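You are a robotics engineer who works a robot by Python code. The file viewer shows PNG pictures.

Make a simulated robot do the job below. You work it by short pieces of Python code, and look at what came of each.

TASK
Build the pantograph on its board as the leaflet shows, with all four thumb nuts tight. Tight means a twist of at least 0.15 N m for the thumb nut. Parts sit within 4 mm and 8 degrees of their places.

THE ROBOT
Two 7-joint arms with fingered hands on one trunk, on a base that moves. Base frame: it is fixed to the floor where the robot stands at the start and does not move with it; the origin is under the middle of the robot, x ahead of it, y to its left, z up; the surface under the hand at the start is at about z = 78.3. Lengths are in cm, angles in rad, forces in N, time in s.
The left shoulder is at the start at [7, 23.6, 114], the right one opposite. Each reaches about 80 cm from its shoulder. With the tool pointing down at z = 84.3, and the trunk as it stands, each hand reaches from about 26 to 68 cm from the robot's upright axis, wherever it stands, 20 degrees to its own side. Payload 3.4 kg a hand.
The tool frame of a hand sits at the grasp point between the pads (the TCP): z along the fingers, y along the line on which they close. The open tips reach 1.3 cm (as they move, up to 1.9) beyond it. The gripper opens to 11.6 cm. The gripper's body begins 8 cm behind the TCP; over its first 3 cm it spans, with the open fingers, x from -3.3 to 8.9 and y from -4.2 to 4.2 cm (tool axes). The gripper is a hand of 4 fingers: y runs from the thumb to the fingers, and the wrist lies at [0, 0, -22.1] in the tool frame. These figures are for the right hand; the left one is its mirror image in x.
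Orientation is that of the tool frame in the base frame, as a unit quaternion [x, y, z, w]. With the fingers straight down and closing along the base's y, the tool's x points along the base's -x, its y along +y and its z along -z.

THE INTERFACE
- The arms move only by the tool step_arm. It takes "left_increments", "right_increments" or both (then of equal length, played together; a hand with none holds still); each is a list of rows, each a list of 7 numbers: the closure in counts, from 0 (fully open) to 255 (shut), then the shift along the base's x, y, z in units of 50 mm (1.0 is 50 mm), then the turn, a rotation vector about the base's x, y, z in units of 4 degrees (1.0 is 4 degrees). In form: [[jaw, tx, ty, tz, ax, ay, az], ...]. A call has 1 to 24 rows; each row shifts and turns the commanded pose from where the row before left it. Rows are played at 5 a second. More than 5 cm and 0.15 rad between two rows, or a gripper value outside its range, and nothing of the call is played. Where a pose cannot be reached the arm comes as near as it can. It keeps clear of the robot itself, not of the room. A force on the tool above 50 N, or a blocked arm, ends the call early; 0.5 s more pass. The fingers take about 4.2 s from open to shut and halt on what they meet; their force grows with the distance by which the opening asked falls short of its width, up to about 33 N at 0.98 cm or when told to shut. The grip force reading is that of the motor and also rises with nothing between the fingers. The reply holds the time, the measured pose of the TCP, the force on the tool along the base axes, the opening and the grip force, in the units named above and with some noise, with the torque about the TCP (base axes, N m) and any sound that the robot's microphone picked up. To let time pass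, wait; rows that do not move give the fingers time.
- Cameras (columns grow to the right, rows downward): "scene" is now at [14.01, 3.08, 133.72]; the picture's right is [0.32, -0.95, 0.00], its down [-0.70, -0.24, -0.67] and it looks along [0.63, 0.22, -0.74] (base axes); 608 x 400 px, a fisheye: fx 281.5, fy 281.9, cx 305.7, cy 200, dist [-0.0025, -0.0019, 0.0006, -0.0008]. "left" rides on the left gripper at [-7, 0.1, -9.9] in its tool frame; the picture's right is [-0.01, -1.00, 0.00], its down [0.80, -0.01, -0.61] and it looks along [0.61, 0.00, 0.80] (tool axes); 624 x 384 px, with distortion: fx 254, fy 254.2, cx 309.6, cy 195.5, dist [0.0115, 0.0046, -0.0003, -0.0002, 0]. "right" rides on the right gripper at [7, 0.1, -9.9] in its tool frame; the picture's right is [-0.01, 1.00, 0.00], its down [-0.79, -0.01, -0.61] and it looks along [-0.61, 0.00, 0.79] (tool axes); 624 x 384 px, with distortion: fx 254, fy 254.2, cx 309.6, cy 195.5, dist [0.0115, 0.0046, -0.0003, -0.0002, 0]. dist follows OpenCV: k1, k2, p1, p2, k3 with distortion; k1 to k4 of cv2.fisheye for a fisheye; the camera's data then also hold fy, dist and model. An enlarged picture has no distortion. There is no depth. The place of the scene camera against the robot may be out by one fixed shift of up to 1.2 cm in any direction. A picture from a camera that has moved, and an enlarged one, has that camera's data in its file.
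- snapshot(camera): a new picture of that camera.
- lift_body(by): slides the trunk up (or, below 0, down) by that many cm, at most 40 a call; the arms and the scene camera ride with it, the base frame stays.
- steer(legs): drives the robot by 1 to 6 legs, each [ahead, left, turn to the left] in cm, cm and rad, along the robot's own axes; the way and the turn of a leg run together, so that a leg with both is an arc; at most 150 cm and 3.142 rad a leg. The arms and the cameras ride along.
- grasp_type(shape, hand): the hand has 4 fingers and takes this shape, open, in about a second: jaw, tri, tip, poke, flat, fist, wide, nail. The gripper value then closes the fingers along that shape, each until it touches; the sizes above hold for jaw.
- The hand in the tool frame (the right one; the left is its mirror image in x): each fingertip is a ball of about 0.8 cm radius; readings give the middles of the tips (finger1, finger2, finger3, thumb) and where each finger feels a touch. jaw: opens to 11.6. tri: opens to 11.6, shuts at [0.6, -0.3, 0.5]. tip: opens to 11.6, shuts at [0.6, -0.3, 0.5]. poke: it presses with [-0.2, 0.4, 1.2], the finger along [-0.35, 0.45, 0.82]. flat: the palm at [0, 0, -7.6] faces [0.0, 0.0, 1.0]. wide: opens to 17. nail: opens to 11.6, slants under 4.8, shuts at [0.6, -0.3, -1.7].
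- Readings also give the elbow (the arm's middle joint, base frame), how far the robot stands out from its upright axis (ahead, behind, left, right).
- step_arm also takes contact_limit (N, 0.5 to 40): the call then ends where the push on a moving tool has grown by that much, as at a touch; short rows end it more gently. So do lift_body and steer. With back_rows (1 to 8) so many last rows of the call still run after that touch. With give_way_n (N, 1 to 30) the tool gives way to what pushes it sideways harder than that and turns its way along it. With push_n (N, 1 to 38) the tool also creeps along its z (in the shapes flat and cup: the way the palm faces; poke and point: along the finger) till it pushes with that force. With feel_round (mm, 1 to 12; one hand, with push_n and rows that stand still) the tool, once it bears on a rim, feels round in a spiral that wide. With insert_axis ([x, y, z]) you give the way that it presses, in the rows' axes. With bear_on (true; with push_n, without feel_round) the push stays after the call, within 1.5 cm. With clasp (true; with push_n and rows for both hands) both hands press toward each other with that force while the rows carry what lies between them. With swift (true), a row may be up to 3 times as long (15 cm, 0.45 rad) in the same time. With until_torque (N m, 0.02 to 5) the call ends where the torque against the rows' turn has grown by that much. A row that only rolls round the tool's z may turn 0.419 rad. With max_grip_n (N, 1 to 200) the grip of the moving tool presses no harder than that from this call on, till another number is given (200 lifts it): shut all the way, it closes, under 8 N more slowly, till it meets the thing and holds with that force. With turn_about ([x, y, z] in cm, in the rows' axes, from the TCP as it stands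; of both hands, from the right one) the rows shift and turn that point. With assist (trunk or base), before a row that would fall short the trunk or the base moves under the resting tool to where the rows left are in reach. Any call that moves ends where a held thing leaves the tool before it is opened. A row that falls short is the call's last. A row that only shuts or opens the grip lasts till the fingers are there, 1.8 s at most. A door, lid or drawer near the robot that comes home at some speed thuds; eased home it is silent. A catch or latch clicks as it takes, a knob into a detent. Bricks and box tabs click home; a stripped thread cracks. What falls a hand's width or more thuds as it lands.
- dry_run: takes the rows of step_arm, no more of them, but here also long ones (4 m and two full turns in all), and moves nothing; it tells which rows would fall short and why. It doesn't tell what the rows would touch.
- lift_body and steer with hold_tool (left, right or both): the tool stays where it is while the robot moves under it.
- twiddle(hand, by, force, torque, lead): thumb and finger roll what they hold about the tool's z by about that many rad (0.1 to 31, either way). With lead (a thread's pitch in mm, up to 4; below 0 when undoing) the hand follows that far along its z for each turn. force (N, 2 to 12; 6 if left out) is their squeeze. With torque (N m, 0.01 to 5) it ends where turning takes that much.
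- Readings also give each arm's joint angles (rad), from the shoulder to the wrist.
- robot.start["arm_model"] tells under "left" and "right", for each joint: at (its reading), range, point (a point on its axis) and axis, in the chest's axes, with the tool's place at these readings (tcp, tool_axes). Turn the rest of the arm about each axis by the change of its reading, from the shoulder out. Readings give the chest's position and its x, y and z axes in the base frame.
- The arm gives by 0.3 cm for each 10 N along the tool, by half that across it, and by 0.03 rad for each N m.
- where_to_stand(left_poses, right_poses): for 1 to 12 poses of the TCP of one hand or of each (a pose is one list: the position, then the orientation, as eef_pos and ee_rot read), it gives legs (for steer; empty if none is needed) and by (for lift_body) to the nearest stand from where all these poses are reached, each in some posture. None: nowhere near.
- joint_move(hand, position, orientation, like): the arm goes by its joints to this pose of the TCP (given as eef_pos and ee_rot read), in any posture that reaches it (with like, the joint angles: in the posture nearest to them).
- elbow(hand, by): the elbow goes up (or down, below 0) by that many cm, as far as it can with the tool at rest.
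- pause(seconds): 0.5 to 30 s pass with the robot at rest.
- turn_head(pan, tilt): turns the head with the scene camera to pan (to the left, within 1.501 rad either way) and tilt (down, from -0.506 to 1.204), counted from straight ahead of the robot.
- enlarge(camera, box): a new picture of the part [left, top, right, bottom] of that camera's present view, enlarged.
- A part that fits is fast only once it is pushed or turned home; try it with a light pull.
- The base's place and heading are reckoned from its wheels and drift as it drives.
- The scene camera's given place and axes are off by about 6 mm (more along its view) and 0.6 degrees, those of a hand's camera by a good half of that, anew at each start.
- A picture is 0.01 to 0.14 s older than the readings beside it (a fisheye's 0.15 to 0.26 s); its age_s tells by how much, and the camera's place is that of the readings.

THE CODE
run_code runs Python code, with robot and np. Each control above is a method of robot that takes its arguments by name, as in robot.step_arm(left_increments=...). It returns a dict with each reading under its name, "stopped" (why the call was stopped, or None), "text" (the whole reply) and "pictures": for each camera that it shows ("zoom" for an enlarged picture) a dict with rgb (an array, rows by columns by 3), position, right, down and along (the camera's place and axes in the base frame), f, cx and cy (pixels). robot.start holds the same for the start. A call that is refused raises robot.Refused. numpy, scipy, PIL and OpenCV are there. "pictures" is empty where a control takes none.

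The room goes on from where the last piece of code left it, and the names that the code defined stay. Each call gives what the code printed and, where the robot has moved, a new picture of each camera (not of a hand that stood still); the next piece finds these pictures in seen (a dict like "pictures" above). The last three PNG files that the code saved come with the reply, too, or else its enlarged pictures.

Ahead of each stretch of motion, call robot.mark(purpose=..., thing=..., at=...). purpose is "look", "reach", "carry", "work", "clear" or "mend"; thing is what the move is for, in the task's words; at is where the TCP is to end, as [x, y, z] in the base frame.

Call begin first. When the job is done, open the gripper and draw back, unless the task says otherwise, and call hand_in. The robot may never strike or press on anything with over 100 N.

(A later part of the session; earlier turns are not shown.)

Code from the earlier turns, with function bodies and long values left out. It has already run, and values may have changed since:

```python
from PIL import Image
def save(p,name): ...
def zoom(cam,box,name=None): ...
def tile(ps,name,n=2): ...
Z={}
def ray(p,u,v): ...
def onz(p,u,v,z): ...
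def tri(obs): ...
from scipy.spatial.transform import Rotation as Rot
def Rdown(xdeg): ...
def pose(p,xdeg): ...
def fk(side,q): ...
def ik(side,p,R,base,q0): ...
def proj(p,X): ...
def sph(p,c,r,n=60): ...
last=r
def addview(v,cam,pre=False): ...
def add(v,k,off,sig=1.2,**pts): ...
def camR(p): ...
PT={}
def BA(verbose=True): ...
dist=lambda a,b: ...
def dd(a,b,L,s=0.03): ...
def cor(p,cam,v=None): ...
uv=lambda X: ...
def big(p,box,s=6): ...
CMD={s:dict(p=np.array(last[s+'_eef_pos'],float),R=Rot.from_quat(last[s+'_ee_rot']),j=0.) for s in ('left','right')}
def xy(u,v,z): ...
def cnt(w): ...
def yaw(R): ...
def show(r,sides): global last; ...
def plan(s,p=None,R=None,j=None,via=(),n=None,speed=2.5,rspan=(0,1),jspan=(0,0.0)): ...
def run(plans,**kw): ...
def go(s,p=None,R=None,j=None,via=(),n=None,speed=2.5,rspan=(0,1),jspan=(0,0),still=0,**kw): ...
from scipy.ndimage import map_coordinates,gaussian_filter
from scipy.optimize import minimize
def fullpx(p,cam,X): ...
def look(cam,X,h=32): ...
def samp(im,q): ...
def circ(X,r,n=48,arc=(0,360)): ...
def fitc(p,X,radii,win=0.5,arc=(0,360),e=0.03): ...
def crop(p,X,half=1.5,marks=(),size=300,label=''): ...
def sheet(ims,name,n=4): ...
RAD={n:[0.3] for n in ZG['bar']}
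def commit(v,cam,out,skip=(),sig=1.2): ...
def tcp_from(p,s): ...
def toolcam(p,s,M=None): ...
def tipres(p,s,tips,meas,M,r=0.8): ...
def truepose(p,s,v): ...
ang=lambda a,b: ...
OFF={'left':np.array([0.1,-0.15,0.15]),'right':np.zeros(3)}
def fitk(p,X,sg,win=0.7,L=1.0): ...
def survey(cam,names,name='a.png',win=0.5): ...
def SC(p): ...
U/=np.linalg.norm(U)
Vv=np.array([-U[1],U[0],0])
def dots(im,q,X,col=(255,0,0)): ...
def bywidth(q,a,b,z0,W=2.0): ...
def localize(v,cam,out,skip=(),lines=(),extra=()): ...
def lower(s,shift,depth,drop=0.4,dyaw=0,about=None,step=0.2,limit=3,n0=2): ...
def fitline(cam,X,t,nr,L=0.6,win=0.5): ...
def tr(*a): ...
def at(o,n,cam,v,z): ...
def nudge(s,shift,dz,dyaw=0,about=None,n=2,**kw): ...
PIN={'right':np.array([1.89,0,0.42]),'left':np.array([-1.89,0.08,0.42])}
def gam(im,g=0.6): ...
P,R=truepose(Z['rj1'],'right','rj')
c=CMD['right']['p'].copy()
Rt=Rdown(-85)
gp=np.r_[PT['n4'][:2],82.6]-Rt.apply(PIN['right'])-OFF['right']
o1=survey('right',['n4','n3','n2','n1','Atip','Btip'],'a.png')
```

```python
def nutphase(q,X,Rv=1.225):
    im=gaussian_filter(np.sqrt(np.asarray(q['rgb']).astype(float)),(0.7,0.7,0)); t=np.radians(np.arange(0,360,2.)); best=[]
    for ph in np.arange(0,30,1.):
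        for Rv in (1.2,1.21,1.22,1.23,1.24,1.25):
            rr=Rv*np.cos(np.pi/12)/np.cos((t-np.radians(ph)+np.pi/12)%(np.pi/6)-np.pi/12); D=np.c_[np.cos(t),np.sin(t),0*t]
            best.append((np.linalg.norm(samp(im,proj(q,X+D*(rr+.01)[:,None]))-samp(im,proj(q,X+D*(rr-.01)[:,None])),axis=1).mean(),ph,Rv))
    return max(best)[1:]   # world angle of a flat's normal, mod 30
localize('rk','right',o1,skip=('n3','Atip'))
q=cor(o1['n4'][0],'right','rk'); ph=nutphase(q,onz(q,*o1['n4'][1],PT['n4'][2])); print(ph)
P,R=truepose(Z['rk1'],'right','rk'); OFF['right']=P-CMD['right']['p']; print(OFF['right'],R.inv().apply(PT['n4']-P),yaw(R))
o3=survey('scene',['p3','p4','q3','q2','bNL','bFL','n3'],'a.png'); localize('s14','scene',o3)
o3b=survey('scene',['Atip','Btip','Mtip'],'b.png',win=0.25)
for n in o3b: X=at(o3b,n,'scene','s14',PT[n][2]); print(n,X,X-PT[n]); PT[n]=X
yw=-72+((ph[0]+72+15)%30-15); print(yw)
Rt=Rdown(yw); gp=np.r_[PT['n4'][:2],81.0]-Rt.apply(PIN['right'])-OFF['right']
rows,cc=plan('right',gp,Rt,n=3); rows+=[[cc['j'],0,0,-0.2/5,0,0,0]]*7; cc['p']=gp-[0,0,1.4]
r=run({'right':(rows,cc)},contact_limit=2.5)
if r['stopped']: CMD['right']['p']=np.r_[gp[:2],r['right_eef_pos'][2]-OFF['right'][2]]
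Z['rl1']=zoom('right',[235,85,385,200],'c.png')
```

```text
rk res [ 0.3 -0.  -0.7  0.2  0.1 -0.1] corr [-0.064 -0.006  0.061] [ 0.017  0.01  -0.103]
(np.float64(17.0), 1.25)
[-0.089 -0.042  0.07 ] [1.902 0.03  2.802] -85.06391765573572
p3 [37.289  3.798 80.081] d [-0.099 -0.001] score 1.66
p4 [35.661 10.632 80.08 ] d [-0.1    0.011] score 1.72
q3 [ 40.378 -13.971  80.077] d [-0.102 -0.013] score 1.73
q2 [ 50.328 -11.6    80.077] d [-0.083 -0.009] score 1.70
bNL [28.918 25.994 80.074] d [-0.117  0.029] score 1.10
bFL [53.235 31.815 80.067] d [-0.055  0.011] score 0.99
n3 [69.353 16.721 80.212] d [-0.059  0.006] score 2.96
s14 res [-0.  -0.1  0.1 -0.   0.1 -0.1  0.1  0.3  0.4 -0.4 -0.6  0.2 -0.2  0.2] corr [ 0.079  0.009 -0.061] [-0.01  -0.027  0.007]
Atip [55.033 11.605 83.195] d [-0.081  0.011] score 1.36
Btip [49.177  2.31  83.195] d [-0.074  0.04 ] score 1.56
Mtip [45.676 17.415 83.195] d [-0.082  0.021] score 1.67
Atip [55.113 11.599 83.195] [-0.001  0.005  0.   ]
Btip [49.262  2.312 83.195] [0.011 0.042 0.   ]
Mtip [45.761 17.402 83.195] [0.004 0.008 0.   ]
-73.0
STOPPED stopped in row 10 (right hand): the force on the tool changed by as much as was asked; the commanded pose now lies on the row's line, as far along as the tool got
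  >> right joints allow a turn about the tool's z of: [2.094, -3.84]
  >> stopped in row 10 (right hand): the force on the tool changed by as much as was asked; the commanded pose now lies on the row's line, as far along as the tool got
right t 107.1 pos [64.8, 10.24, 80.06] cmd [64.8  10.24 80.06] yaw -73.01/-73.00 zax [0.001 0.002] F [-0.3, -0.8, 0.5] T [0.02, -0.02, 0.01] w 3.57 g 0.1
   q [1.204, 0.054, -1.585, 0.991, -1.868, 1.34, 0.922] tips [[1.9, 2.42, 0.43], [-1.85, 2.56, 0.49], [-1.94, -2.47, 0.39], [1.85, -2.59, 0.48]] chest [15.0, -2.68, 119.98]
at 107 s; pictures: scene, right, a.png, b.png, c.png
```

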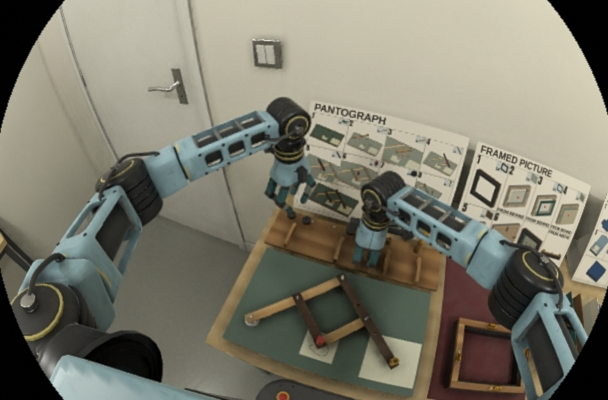

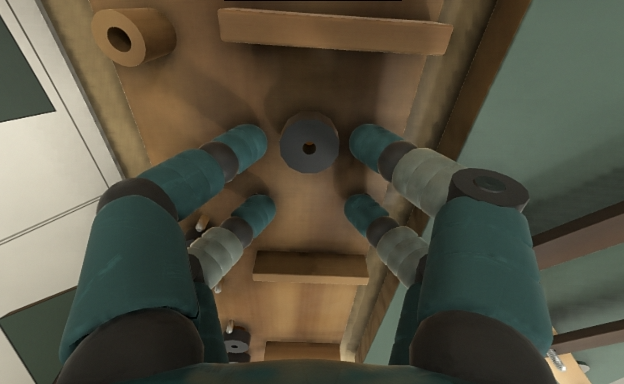

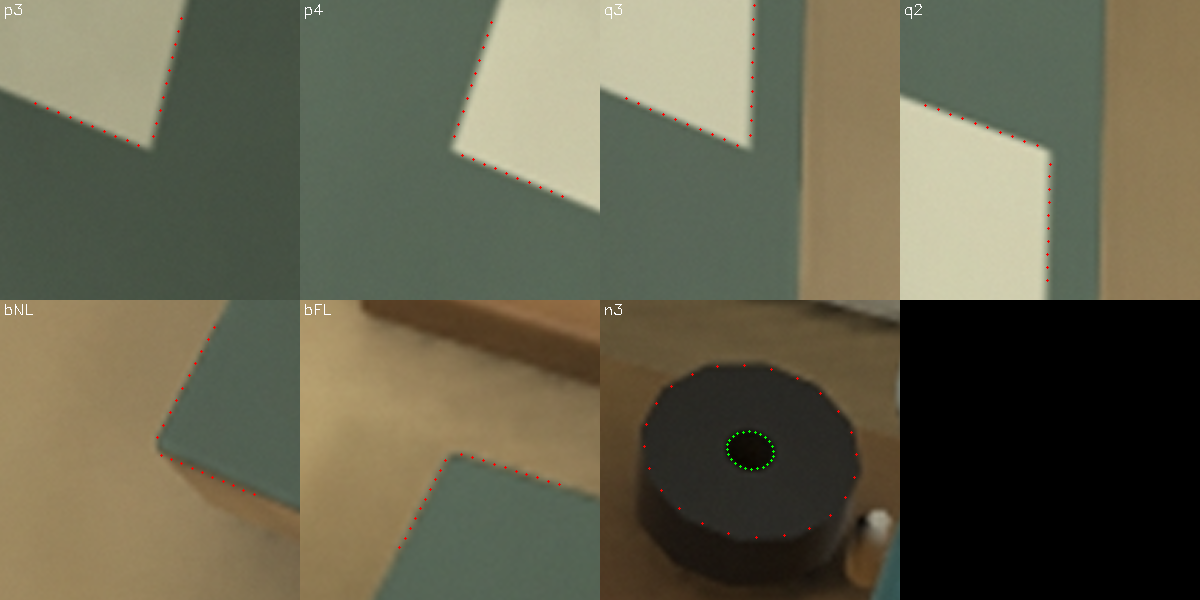

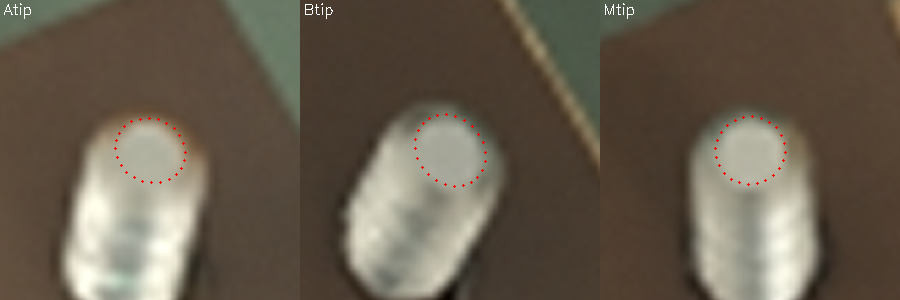

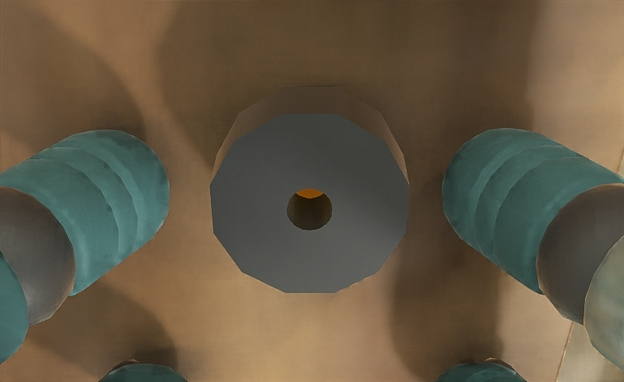

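```python
def nut_in_tool(s,p,X0):
    q=toolcam(p,s); im=gaussian_filter(np.sqrt(np.asarray(p['rgb']).astype(float)),(0.8,0.8,0))
    X,sc=fitc(q,X0,[0.26,1.21],0.4); return X,sc,q
print(bywidth(toolcam(Z['rl1'],'right'),(211.5,210),(408.5,210),0,2.4))
r=go('right',CMD['right']['p']+[0,0,0.06],j=cnt(1.6),n=1,still=3,max_grip_n=8)
Z['rm1']=zoom('right',[235,85,385,200],'c.png')
```

```text
[ 1.956  0.015 -0.165]
  >> left_mean force: [0.12, -0.18, -0.03]
  >> right_mean force: [0.16, -0.48, -0.21]
  >> right_touch: [[1.85, 1.24, 0.32], -, -, [1.74, -1.12, 0.34]]
  >> right joints allow a turn about the tool's z of: [2.094, -3.84]
right t 109.3 pos [64.56, 10.26, 80.22] cmd [64.87 10.35 80.05] yaw -73.01/-73.00 zax [0.001 0.002] F [-0.8, 0.0, -0.4] T [-0.01, -0.02, -0.01] w 1.85 g 7.1
   q [1.204, 0.056, -1.585, 0.997, -1.868, 1.342, 0.925] tips [[1.9, 1.74, 0.47], [-1.86, 0.81, 0.12], [-1.91, -0.72, 0.11], [1.95, -1.7, 0.35]] chest [14.99, -2.68, 119.99]
at 109 s; pictures: scene, right, c.png
```

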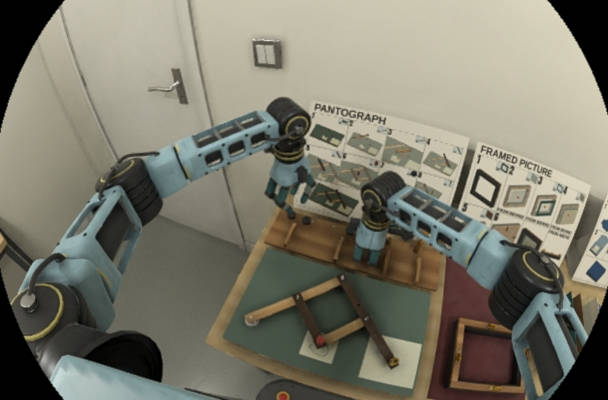

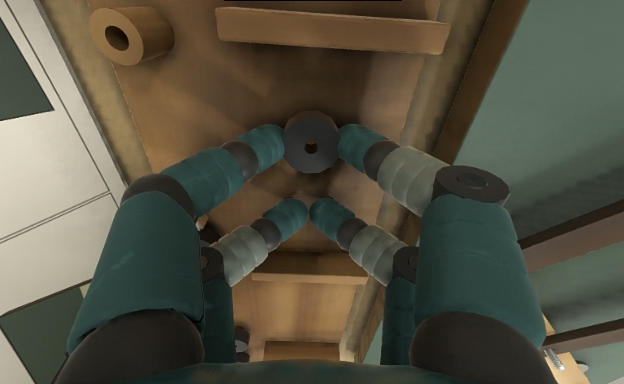

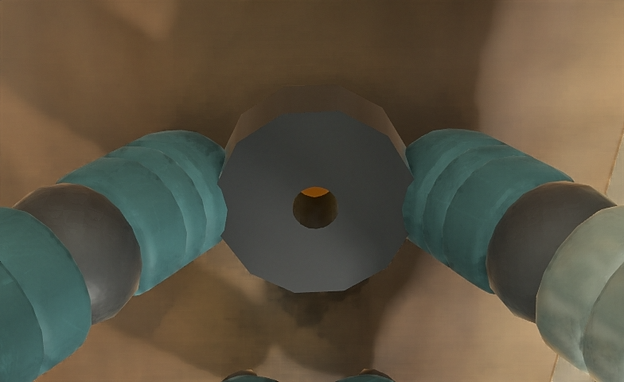

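```python
nT=onz(toolcam(Z['rm1'],'right'),315,208,-0.1); print(nT)
OFF['right']=np.array([-0.16,-0.1,0.08]); Rt=Rdown(-40)
tp=PT['Btip']+[0,0,0.8+1.35]-Rt.apply(nT)-OFF['right']; c=CMD['right']['p']
robot.mark(purpose="carry",thing="thumb nut",at=(tp-[0,0,1]).round(1).tolist())
rows,cc=plan('right',c+[0,0,1.5],n=2); CMD['right']=cc
rows2,cc=plan('right',tp,Rt,via=[c+[0,0,6.2],tp+[0,0,1.5]],n=12,rspan=(0.15,0.9))
r=run({'right':(rows+rows2,cc)})
Z['rn1']=zoom('right',[235,85,385,200],'b.png')
o1=survey('right',['q1','q2','q3','q4','p3','p4','Atip','Mtip','Otip','bNL'],'a.png',win=0.3)
```

```text
[ 1.95   0.076 -0.1  ]
  >> right_touch: [[1.85, 1.11, 0.5], -, -, [1.8, -1.12, 0.48]]
  >> right joints allow a turn about the tool's z of: [2.443, -4.014]
right t 112.7 pos [47.77, 3.64, 85.3] cmd [47.98  3.72 85.16] yaw -39.99/-40.00 zax [-0.003 -0.001] F [-0.6, 0.9, 0.3] T [-0.02, 0.02, -0.02] w 1.66 g 3.9
   q [1.246, 0.41, -1.677, 1.983, -1.941, 1.48, 0.979] tips [[1.89, 1.8, 0.45], [-1.86, 0.81, 0.12], [-1.89, -0.9, 0.25], [1.87, -1.72, 0.51]] chest [14.96, -2.72, 119.99]
q1 [47.935 -0.914 80.083] d [ 0.287 -0.888] score 1.33
q4 [38.066 -2.163 80.074] d [0.337 0.211] score 0.91
p3 [37.506  3.858 80.081] d [0.118 0.059] score 1.43
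p4 [36.021 10.03  80.08 ] d [ 0.26  -0.591] score 0.80
Atip [54.905 11.305 83.195] d [-0.207 -0.295] score 1.53
Mtip [46.009 17.222 83.195] d [ 0.248 -0.179] score 0.41
Otip [36.516 23.065 82.695] d [ 0.147 -0.089] score 2.05
bNL [29.225 25.947 80.074] d [ 0.19  -0.018] score 0.73
at 113 s; pictures: scene, right, b.png, a.png
```

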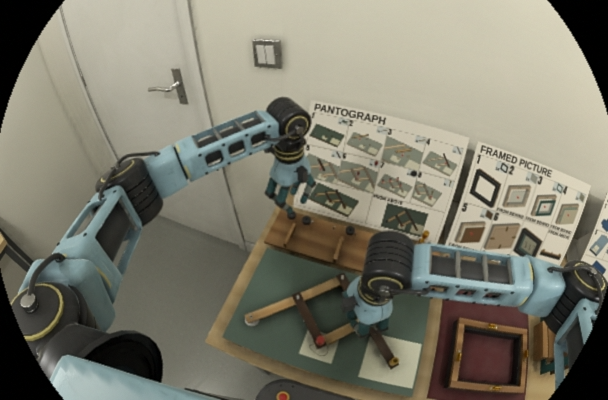

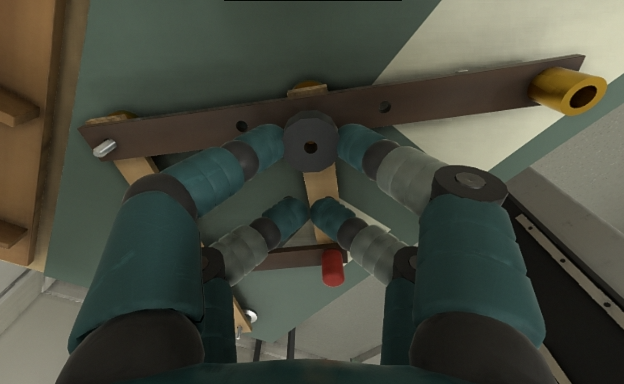

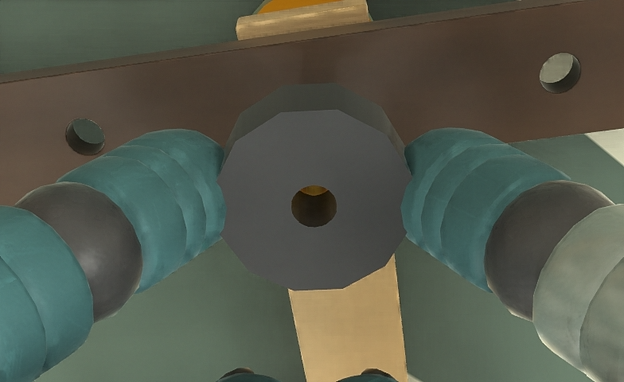

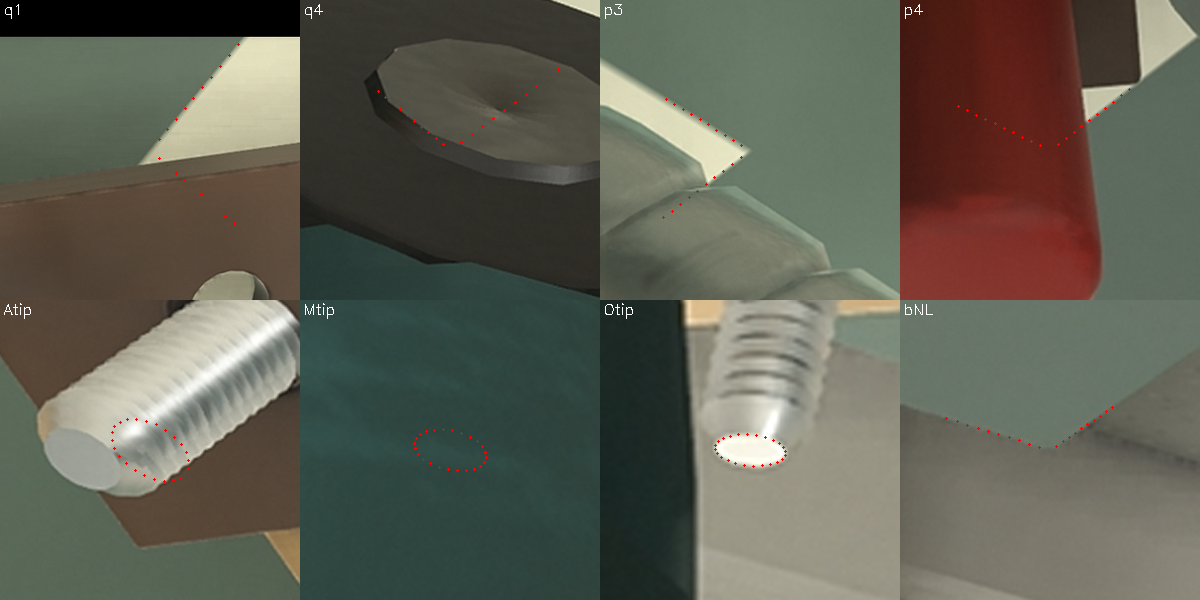

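```python
def fitc(p,X,radii,win=0.5,arc=(0,360),e=0.03):
    im=gaussian_filter(np.sqrt(np.asarray(p['rgb']).astype(float)),(0.7,0.7,0)); tip=max(radii)<0.2
    def sc(d,e=e):
        c=np.array(X)+[d[0],d[1],0]
        if tip: e=e*0.6
        s=-sum(np.sqrt(np.linalg.norm(samp(im,proj(p,circ(c,r+e,arc=arc)))-samp(im,proj(p,circ(c,r-e,arc=arc))),axis=1)).mean() for r in radii)
        if tip: s+=1.5*np.sqrt(samp(im,proj(p,np.r_[circ(c,0.11,24),circ(c,0.05,8)])).std(0).mean())
        return s
    g=np.arange(-win,win+.01,0.025 if tip else 0.04); b=min(((sc((a,c),0.045),a,c) for a in g for c in g))
    s=minimize(sc,b[1:],method='Nelder-Mead',options=dict(xatol=1e-3,initial_simplex=np.array(b[1:])+np.array([[0,0],[.02,0],[0,.02]])))
    return np.array(X)+[s.x[0],s.x[1],0],-s.fun
o1=survey('right',['p3','Atip','Otip','bNL'],'a.png',win=0.35)
ln=[fitline('right',PT['q1']+2.5*U,U,Vv,win=0.3)]
localize('rn','right',o1,lines=ln); P,R=truepose(Z['rn1'],'right','rn'); print(P,R.as_matrix()[:,2],P-CMD['right']['p'])
q=cor(Z['rn1'],'right','rn'); a,b=onz(q,85,136,81.88),onz(q,560.5,73,81.88); print('holes',np.linalg.norm(a-b),(a+b)/2,PT['Btip'])
N=onz(q,314,206.5,P[2]+0.1); print('nut',N,N-PT['Btip'])
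```

```text
p3 [37.506  3.858 80.081] d [0.118 0.059] score 1.43
Atip [55.077 11.576 83.195] d [-0.036 -0.023] score 1.16
Otip [36.515 23.061 82.695] d [ 0.146 -0.093] score 1.18
bNL [29.225 25.947 80.074] d [ 0.19  -0.018] score 0.73
line 0.065 5.35
rn res [-0.8  0.2 -0.4 -0.4  0.3  0.   1.7 -0.1  0.4] corr [ 0.007 -0.093  0.136] [-0.062 -0.013  0.017]
[47.738  3.636 85.3  ] [-0.001 -0.002 -1.   ] [-0.239 -0.087  0.135]
holes 7.459247127245035 [49.149  2.302 81.88 ] [49.262  2.312 83.195]
nut [49.206  2.323 85.4  ] [-0.056  0.011  2.205]
at 113 s; pictures: a.png
```

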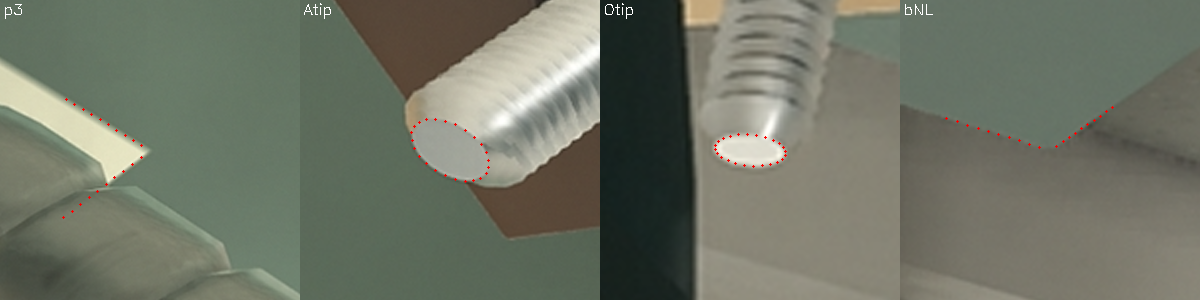

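```python
dAB=(PT['Btip']-PT['Atip'])/np.linalg.norm(PT['Btip']-PT['Atip'])
PT['D1']=PT['Atip']+dAB*7.333-[0,0,1.25];PT['D3']=PT['Atip']+dAB*14.667-[0,0,1.25];PT['P']=PT['Atip']+dAB*22+[0,0,0.72]
RAD['D1']=RAD['D3']=[0.3];RAD['P']=RAD['slv']
o1b=survey('right',['D1','D3','P'],'a.png')
o3=survey('scene',['p3','p4','q3','q2','bNL','bFL','n3'],'b.png'); localize('s15','scene',o3)
o3b=survey('scene',['D3','P','Atip','Mtip'],'b.png',win=0.3)
for n in ('D3','P'): print(n,tr((o1b,n,'right','rn'),(o3b,n,'scene','s15')))
print('A',tr((o1,'Atip','right','rn'),(o3b,'Atip','scene','s15')))
for z in (81.9,82.0,82.1): print(z,np.linalg.norm(at(o1b,'D1','right','rn',z)-at(o1b,'D3','right','rn',z)))
Z['lk']=zoom('left',[225,255,355,335]); Z['rn2']=zoom('right',[258,55,362,119]);Z['rn3']=zoom('right',[70,100,174,164]);Z['rn4']=zoom('right',[420,40,610,125]); tile([Z['lk'],Z['rn2'],Z['rn3'],Z['rn4']],'c.png')
```

```text
D1 [51.167  5.466 81.945] d [-0.037  0.072] score 1.54
D3 [47.215 -0.734 81.945] d [-0.08   0.076] score 1.67
P [43.214 -6.94  83.915] d [-0.171  0.075] score 5.42
p3 [37.295  3.81  80.081] d [-0.093  0.011] score 1.65
p4 [35.667 10.641 80.08 ] d [-0.094  0.02 ] score 1.72
q3 [ 40.384 -13.961  80.077] d [-0.096 -0.003] score 1.72
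q2 [ 50.336 -11.589  80.077] d [-0.075  0.002] score 1.70
bNL [28.92  26.004 80.074] d [-0.114  0.039] score 1.08
bFL [53.24  31.819 80.067] d [-0.051  0.016] score 0.99
n3 [69.363 16.733 80.212] d [-0.05   0.017] score 2.93
s15 res [ 0.  -0.1  0.1 -0.   0.1 -0.2  0.1  0.3  0.4 -0.4 -0.7  0.2 -0.2  0.2] corr [ 0.076  0.002 -0.06 ] [-0.013 -0.024  0.004]
D3 [47.18  -0.808 81.945] d [-0.114  0.002] score 1.37
P [43.221 -7.018 83.915] d [-0.164 -0.003] score 3.96
Atip [55.011 11.615 83.195] d [-0.102  0.015] score 0.98
Mtip [45.664 17.41  83.195] d [-0.097  0.008] score 0.95
D3 (array([47.22, -0.82, 82.06]), [0.02, 0.02])
P (array([43.26, -7.  , 84.1 ]), [0.02, 0.02])
A (array([55.1 , 11.6 , 83.19]), [0.01, 0.01])
81.9 7.45436137104431
82.0 7.396696478037199
82.1 7.339031585030088
at 113 s; pictures: a.png, b.png, c.png
```

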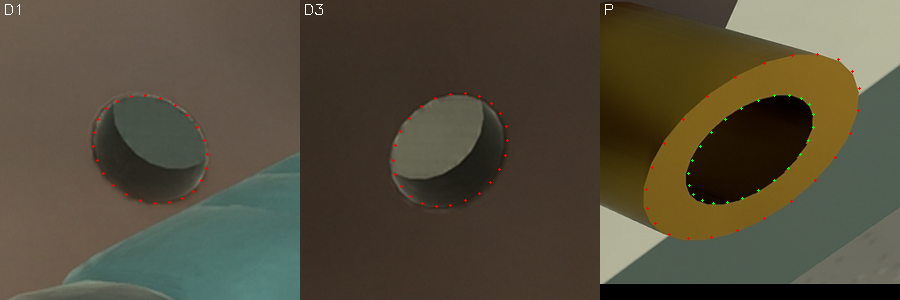

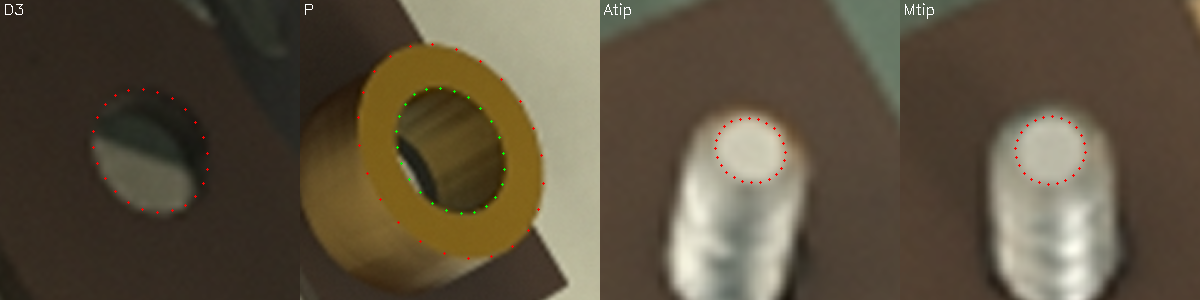

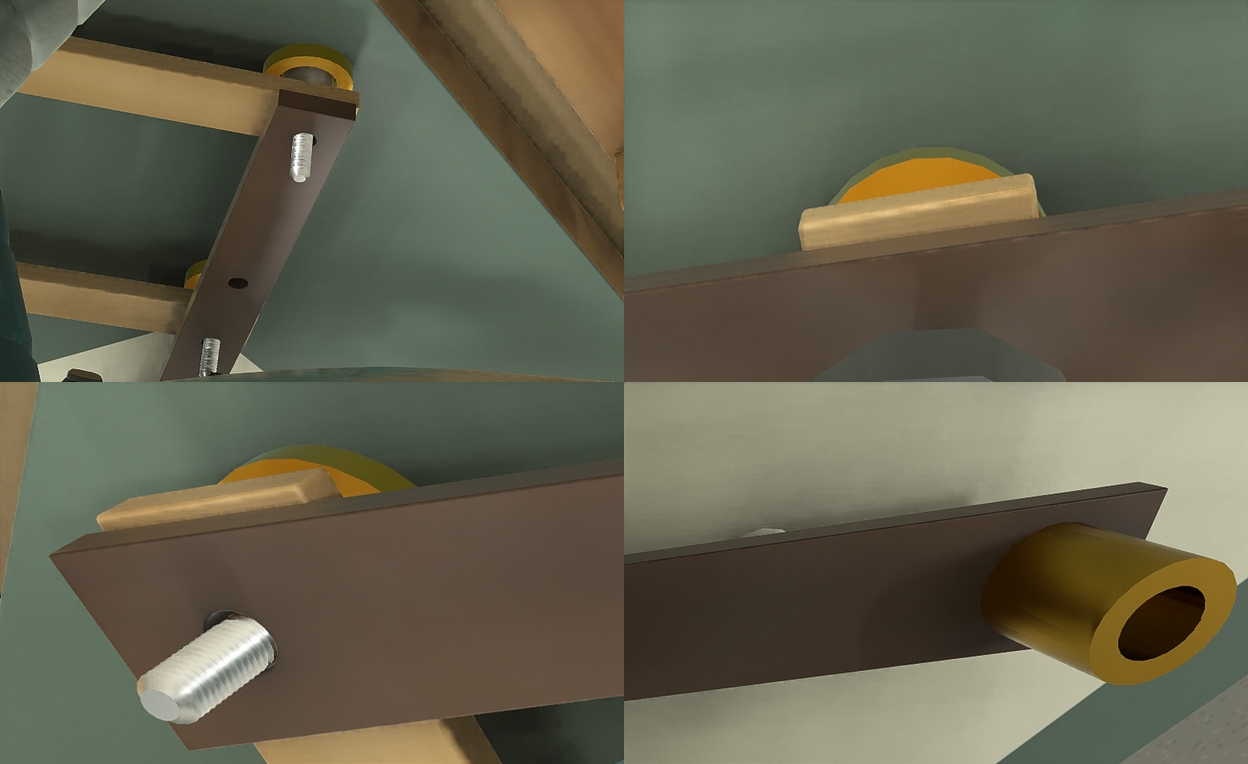

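```python
CMD['right']['j']=cnt(1.0)
r=lower('right',[0.04,-0.02],2.0,drop=0.3,n0=1,limit=2,step=0.15)
Z['ro1']=zoom('right',[235,85,385,200],'b.png')
PT['D1'][2]=82.02;PT['D3']=np.array([47.22,-0.82,82.06]);PT['P']=np.array([43.26,-7.0,84.1])
o1=survey('right',['P','Atip','D3'],'a.png',win=0.35); localize('ro','right',o1); P,R=truepose(Z['ro1'],'right','ro'); print(P)
```

```text
STOPPED stopped in row 13 (right hand): the force on the tool changed by as much as was asked; the commanded pose now lies on the row's line, as far along as the tool got
  >> right_touch: [[1.81, 1.16, 0.43], -, -, [1.81, -1.12, 0.42]]
  >> right joints allow a turn about the tool's z of: [2.443, -4.014]
  >> stopped in row 13 (right hand): the force on the tool changed by as much as was asked; the commanded pose now lies on the row's line, as far along as the tool got
right t 115.8 pos [47.83, 3.58, 83.68] cmd [47.83  3.58 83.68] yaw -39.99/-40.00 zax [-0.003 -0.001] F [0.5, 0.0, 0.3] T [-0.02, -0.03, 0.05] w 1.66 g 8.0
   q [1.222, 0.407, -1.7, 1.955, -1.972, 1.452, 0.967] tips [[1.86, 1.85, 0.45], [-1.91, 0.51, 0.12], [-1.96, -0.67, 0.08], [1.97, -1.69, 0.36]] chest [14.97, -2.8, 120.13]
Atip [55.097 11.57  83.195] d [-0.016 -0.029] score 1.42
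D3 [47.295 -0.685 82.06 ] d [0.075 0.135] score 1.75
ro res [-0.   0.1  0.1 -0.1] corr [-0.009 -0.132  0.129] [-0.001 -0.     0.016]
[47.835  3.554 83.72 ]
at 116 s; pictures: scene, right, b.png, a.png
```

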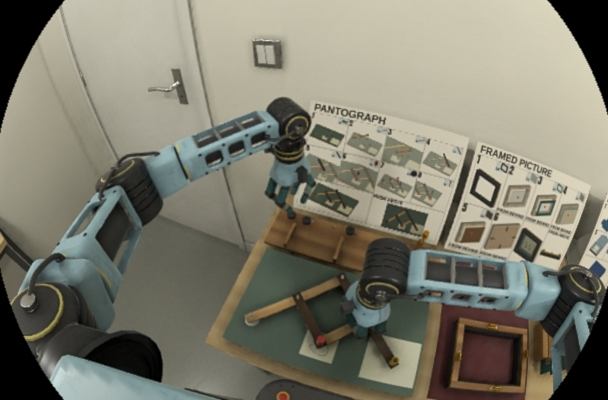

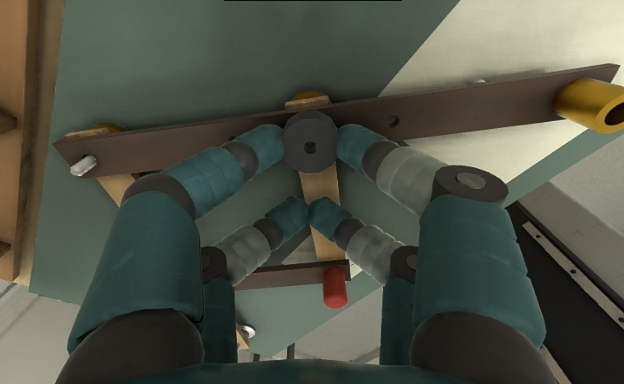

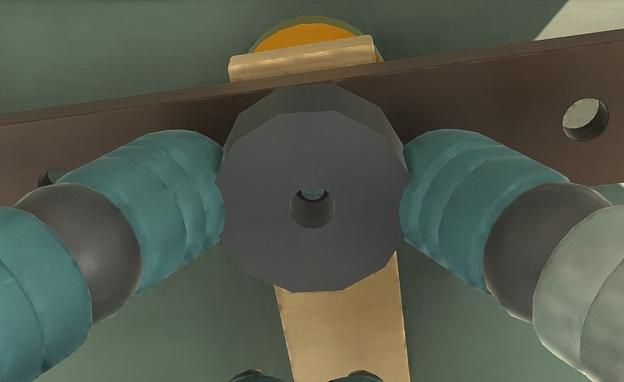

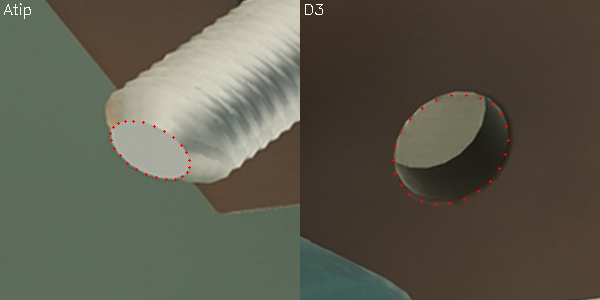

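```python
robot.mark(purpose="work",thing="thumb nut",at=[47.8,3.6,83.2])
r=robot.twiddle(hand='right',by=0.15,force=8,lead=0.8); show(r,['right'])
Z['rp1']=zoom('right',[235,85,385,200],'b.png')
```

```text
>> left_mean force: [0.0, 0.09, -0.04]
  >> right_mean force: [0.95, 0.41, 0.81]
  >> fingers rolled: 0.157
  >> strokes: 1
right t 119.0 pos [47.83, 3.71, 83.62] cmd [48.02  3.7  83.6 ] yaw -48.77/-40.00 zax [-0.004 -0.005] F [-0.3, 0.0, -0.4] T [0.05, 0.0, -0.02] w 2.35 g 0.1
   q [1.203, 0.408, -1.684, 1.951, -1.983, 1.466, 1.11] tips [[1.95, 1.96, 0.36], [-1.9, 0.95, 0.13], [-1.98, -1.1, 0.04], [1.89, -2.08, 0.48]] chest [14.95, -2.79, 120.14]
at 119 s; pictures: scene, right, b.png
```

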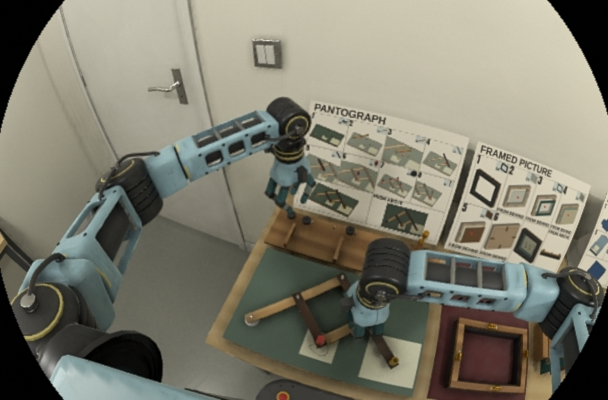

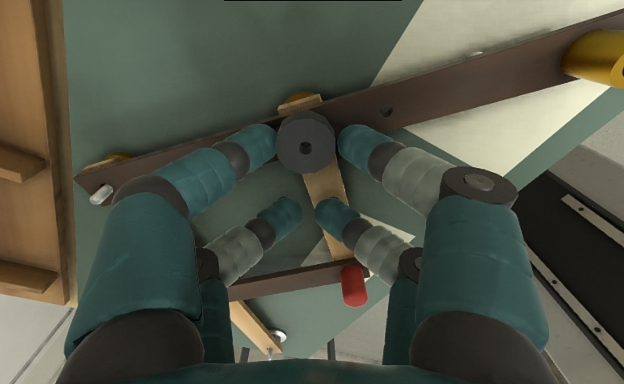

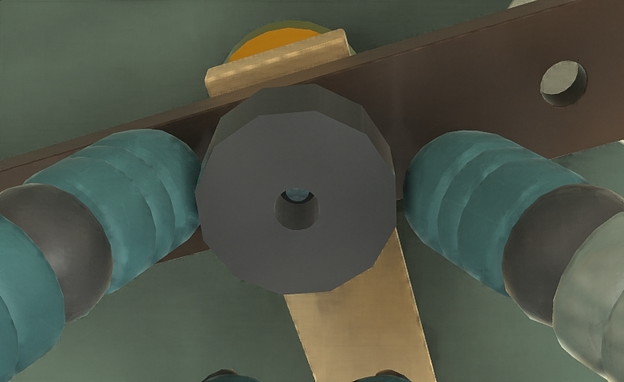

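```python
def nutT(s,z=None,name=None):
    """nut's top centre in the tool frame, and the phase of its flats (tool angle of a flat's normal, mod 30)"""
    p=zoom(s,[245,95,375,190]); q=toolcam(p,s); X0=PIN[s].copy(); X0[2]=0 if z is None else z
    X,sc=fitc(q,X0,[0.262],0.45)
    im=gaussian_filter(np.sqrt(np.asarray(p['rgb']).astype(float)),(0.8,0.8,0)); t=np.radians(np.r_[np.arange(-55,56,2.),np.arange(125,236,2.)]); D=np.c_[np.cos(t),np.sin(t),0*t]; best=[]
    for ph in np.arange(0,30,1.):
        for ap in np.arange(1.13,1.27,0.005):
            rr=ap/np.cos((t-np.radians(ph)+np.pi/12)%(np.pi/6)-np.pi/12)
            best.append((np.sqrt(np.linalg.norm(samp(im,proj(q,X+D*(rr+.012)[:,None]))-samp(im,proj(q,X+D*(rr-.012)[:,None])),axis=1)).mean(),ph,ap))
    _,ph,ap=max(best); k=1.2/ap; X2=q['position']+k*(X-q['position'])
    rr=ap/np.cos((t-np.radians(ph)+np.pi/12)%(np.pi/6)-np.pi/12)
    img=crop(q,X,1.9,[circ(X,0.262,16),(X+D*rr[:,None])[::3]],size=400)
    if name: Image.fromarray(img).save(name)
    print('nut in tool',X2,'flat phase',(ph+15)%30-15,'score %.2f'%sc); return X2,(ph+15)%30-15,img
X,ph,_=nutT('right',name='a.png')
o1=survey('right',['Atip','D3','Otip'],'b.png',win=0.35); localize('rp','right',o1); P,R=truepose(Z['rp1'],'right','rp'); print(P,yaw(R),P+R.apply(X))
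j=cnt(3)
for kw in (dict(right_increments=[[j,0,0,0,0,0,-5.9]]*3,turn_about=R.apply(X).tolist()),):
    try: print(robot.dry_run(**kw)['text'])
    except Exception as e: print('refused',e)
```

```text
nut in tool [ 1.976 -0.144 -0.194] flat phase -4.0 score 1.32
Atip [55.047 11.687 83.195] d [-0.066  0.088] score 1.35
D3 [47.143 -0.704 82.06 ] d [-0.077  0.116] score 1.80
Otip [36.722 23.328 82.695] d [0.353 0.174] score 0.34
rp res [-0.2 -0.8 -0.3  0.2 13.   0.7] corr [ 0.112 -0.118  0.012] [0.053 0.112 0.159]
[47.847  3.528 83.673] -48.589542232719836 [49.263  2.143 83.866]
every row is in reach
right fingertips at the last pose, as now bent (base frame): [[47.4, 3.4, 83.3], [50.1, 6.2, 83.6], [51.9, 5.1, 83.6], [51.0, 1.3, 83.1]]
at 119 s; pictures: scene, a.png, b.png
```

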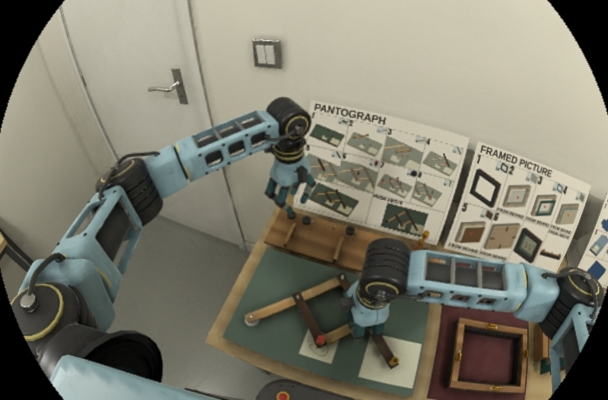

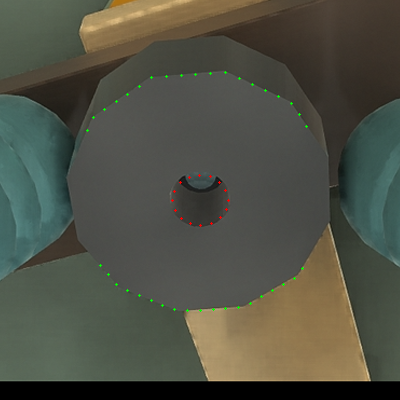

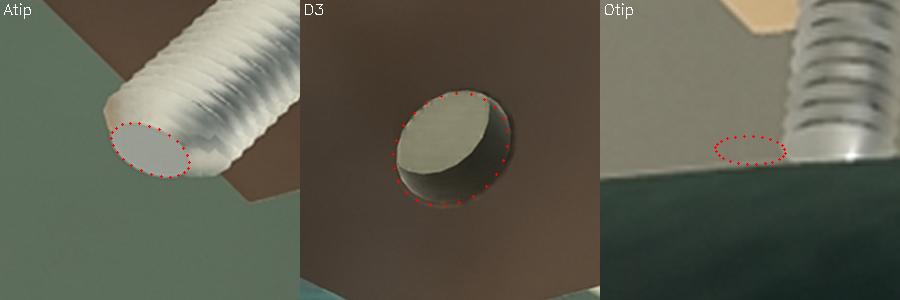

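```python
CMD['right']['R']=Rdown(-48.8); CMD['right']['j']=cnt(2.35)
PIN['right']=np.array([1.9,0.03,0.42])
def spin(s,deg,j=None,shift=(0,0,0),rate=22,pre=0,post=0,ease=True,**kw):
    """turn about the vertical through the pinch; shift is spread over the rows"""
    c=CMD[s]; j=c['j'] if j is None else j; off=c['R'].apply(PIN[s]); n=int(np.ceil(abs(deg)/rate+(1 if ease else 0)))
    w=np.ones(n)
    if ease and n>3: w[0]=w[-1]=0.5
    w/=w.sum(); sh=np.array(shift,float)
    rows=[[j,0,0,0,0,0,0]]*pre+[[j,*map(float,sh*a/5),0,0,float(deg*a/4)] for a in w]+[[j,0,0,0,0,0,0]]*post
    y0=yaw(Rot.from_quat(last[s+'_ee_rot'])); q0=last[s+'_joint angles'][6]
    r=robot.step_arm(**{s+'_increments':rows},turn_about=off.tolist(),**kw)
    done=deg
    if r['stopped']:
        est=np.degrees(r[s+'_joint angles'][6]-q0)*(-1 if s=='right' else 1); d=yaw(Rot.from_quat(r[s+'_ee_rot']))-y0; done=d+360*round((est-d)/360); print('turned',done)
    Rz=Rot.from_euler('z',done,degrees=True)
    CMD[s]=dict(p=c['p']+off+sh*done/deg-Rz.apply(off),R=Rz*c['R'],j=j); show(r,[s]); return r
OFF['right']=np.array([-0.17,-0.17,0.07])
ax=CMD['right']['p']+OFF['right']+CMD['right']['R'].apply(PIN['right']); sh=np.r_[np.array([49.28,2.22])-ax[:2],0.15]; print(ax,sh)
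try:
    r=spin('right',214,j=cnt(3.5),shift=sh,pre=1)
except robot.Refused as e: print('refused',e)
X,ph,_=nutT('right',name='a.png')
```

```text
[49.076  2.084 83.25 ] [0.204 0.136 0.15 ]
refused row 2 steps farther than a row can; nothing moved
nut in tool [ 1.975 -0.144 -0.194] flat phase -4.0 score 1.32
at 119 s; pictures: scene, a.png
```

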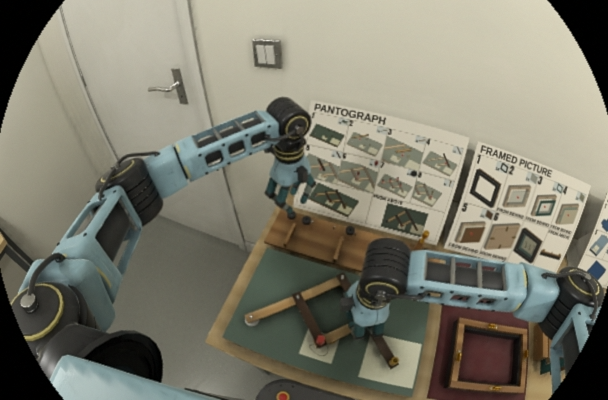

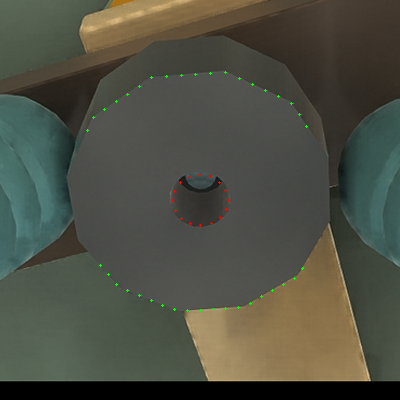

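```python
def spin(s,deg,j=None,shift=(0,0,0),shift0=None,rate=22,post=0,ease=True,**kw):
    """turn about the vertical through the pinch; shift0 goes in a first row, shift is spread over the turning rows"""
    c=CMD[s]; j=c['j'] if j is None else j; off=c['R'].apply(PIN[s]); n=int(np.ceil(abs(deg)/rate+(1 if ease else 0)))
    w=np.ones(n)
    if ease and n>3: w[0]=w[-1]=0.5
    w/=w.sum(); sh=np.array(shift,float); s0=np.zeros(3) if shift0 is None else np.array(shift0,float)
    rows=([] if shift0 is None else [[j,*map(float,s0/5),0,0,0]])+[[j,*map(float,sh*a/5),0,0,float(deg*a/4)] for a in w]+[[j,0,0,0,0,0,0]]*post
    y0=yaw(Rot.from_quat(last[s+'_ee_rot'])); q0=last[s+'_joint angles'][6]
    r=robot.step_arm(**{s+'_increments':rows},turn_about=off.tolist(),**kw)
    done=deg
    if r['stopped']:
        est=np.degrees(r[s+'_joint angles'][6]-q0)*(-1 if s=='right' else 1); d=yaw(Rot.from_quat(r[s+'_ee_rot']))-y0; done=d+360*round((est-d)/360); print('turned',done)
    Rz=Rot.from_euler('z',done,degrees=True)
    CMD[s]=dict(p=c['p']+off+s0+sh*done/deg-Rz.apply(off),R=Rz*c['R'],j=j); show(r,[s]); return r
try:
    r=spin('right',214,j=cnt(3.5),shift0=sh); SW=False
except robot.Refused as e:
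    print('refused',e); SW=True
    r=spin('right',214,j=cnt(3.5),shift0=sh,rate=18,swift=True,post=1)
X,ph,_=nutT('right',name='a.png')
```

```text
refused row 2 steps farther than a row can; nothing moved
  >> right joints allow a turn about the tool's z of: [6.283, -0.349]
right t 122.6 pos [51.12, 1.89, 83.7] cmd [51.28  1.88 83.75] yaw 165.30/165.20 zax [-0.001 -0.004] F [0.3, 0.7, -0.7] T [-0.01, 0.03, 0.0] w 3.44 g 0.1
   q [1.539, 0.414, -1.984, 1.93, -1.763, 1.187, -2.649] tips [[1.91, 2.53, 0.43], [-1.88, 2.44, 0.43], [-1.92, -2.43, 0.49], [1.88, -2.61, 0.51]] chest [14.96, -2.7, 119.85]
nut in tool [ 2.157 -0.06  -0.194] flat phase -4.0 score 1.13
at 123 s; pictures: scene, right, a.png
```

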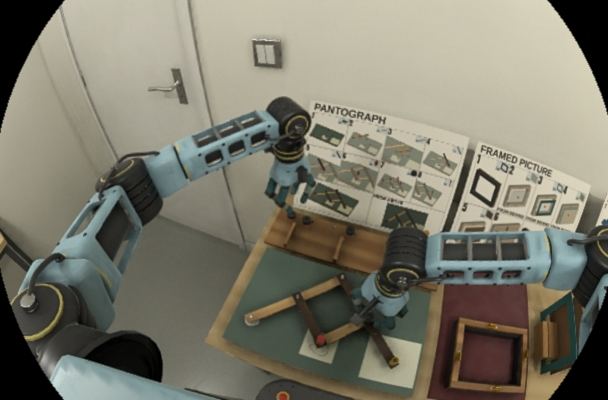

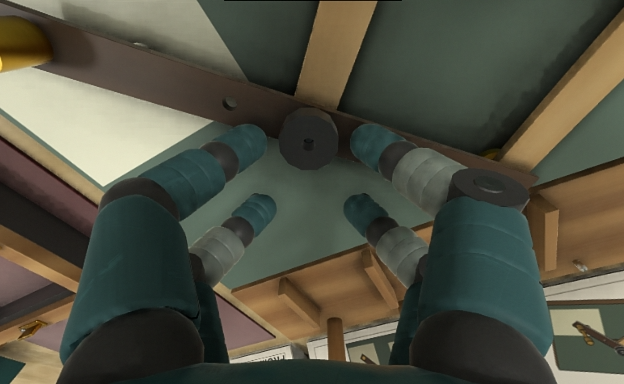

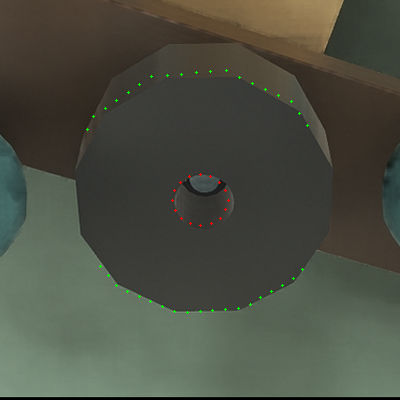

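```python
def nutT(s,z=-0.05,name=None,H=1.0):
    ps=[zoom(s,[245,95,375,190]) for _ in range(3)]; p=dict(ps[0]); p['rgb']=np.mean([np.asarray(a['rgb'],float) for a in ps],0); q=toolcam(p,s)
    L=np.log(p['rgb']+12); t1=np.radians(np.arange(110,251,3.)); t2=np.radians(np.arange(-60,61,3.)); th=np.radians(np.arange(0,360,10.))
    def curves(x,e):
        c=np.array(x[:3]); out=[]
        for t,dz in ((t1,0),(t2,0),(t2,x[4])):
            rr=1.2/np.cos((t-np.radians(x[3])+np.pi/12)%(np.pi/6)-np.pi/12)+e; out.append(c+np.c_[rr*np.cos(t),rr*np.sin(t),0*t+dz])
        out.append(c+(0.265+e)*np.c_[np.cos(th),np.sin(th),0*th]); return np.vstack(out)
    def sc(x,im,e): return -np.sqrt(np.linalg.norm(samp(im,proj(q,curves(x,e)))-samp(im,proj(q,curves(x,-e))),axis=1)).mean()+0.3*(x[4]-H)**2+0.01*(x[2]-z)**2
    im1=gaussian_filter(L,(1.5,1.5,0)); im2=gaussian_filter(L,(0.7,0.7,0)); g=np.arange(-0.45,0.46,0.05)
    c=sorted((sc([PIN[s][0]+a,PIN[s][1]+b,z,ph,H],im1,0.04),a,b,ph) for a in g for b in g for ph in (0,10,20))[:5]; best=None
    for _,a,b,ph in c:
        x=np.array([PIN[s][0]+a,PIN[s][1]+b,z,ph,H]); d=(x[:3]-q['position']); d/=d[2]
        for im,e,k in ((im1,0.03,1),(im2,0.015,0.4)):
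            S=x+k*np.array([[0]*5,[.04,0,0,0,0],[0,.04,0,0,0],[*(d*0.15),0,0],[0,0,0,5,0],[0,0,0,0,.05]])
            m=minimize(sc,x,args=(im,e),method='Nelder-Mead',options=dict(initial_simplex=S,xatol=2e-3,fatol=1e-5,maxfev=400)); x=m.x
        if best is None or m.fun<best.fun: best=m
    x=best.x; ph=(x[3]+15)%30-15; q2=dict(q); q2['rgb']=gam(p['rgb'],0.7); img=crop(q2,x[:3],1.9,[curves(x,0)[::3]],size=420)
    if name: Image.fromarray(img).save(name)
    print('nut in tool',x[:3],'phase %.1f H %.2f score %.2f'%(ph,x[4],-best.fun)); return x[:3],ph,img
import time; t0=time.time(); X,ph,_=nutT('right',name='a.png'); print(time.time()-t0)
o1=survey('right',['D3','bFR','q2'],'b.png',win=0.3); ln=[fitline('right',PT['q1']-3*Vv,Vv,U,win=0.3),fitline('right',PT['q1']+5*U,U,Vv,win=0.3)]
localize('rq','right',o1,lines=ln); P,R=truepose(o1['D3'][0],'right','rq'); print(P,yaw(R),R.as_matrix()[:,2],P-CMD['right']['p'],P+R.apply(X))
```

```text
nut in tool [ 2.071 -0.025 -0.057] phase -0.3 H 0.89 score 0.61
2.324859619140625
D3 [47.27  -0.701 82.06 ] d [0.05  0.119] score 1.84
bFR [63.051 -8.923 80.076] d [0.05  0.074] score 1.50
q2 [ 50.46  -11.537  80.077] d [0.049 0.055] score 1.91
line -0.095 5.86
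line 0.06 6.26
rq res [-1.1 -0.   0.2  0.5  0.4 -0.5  0.2 -0.4] corr [-0.053 -0.135 -0.027] [ 0.063 -0.039  0.072]
[51.196  1.727 83.709] 165.40906981468487 [ 0.002 -0.001 -1.   ] [-0.083 -0.149 -0.041] [49.186  2.224 83.761]
at 123 s; pictures: a.png, b.png
```

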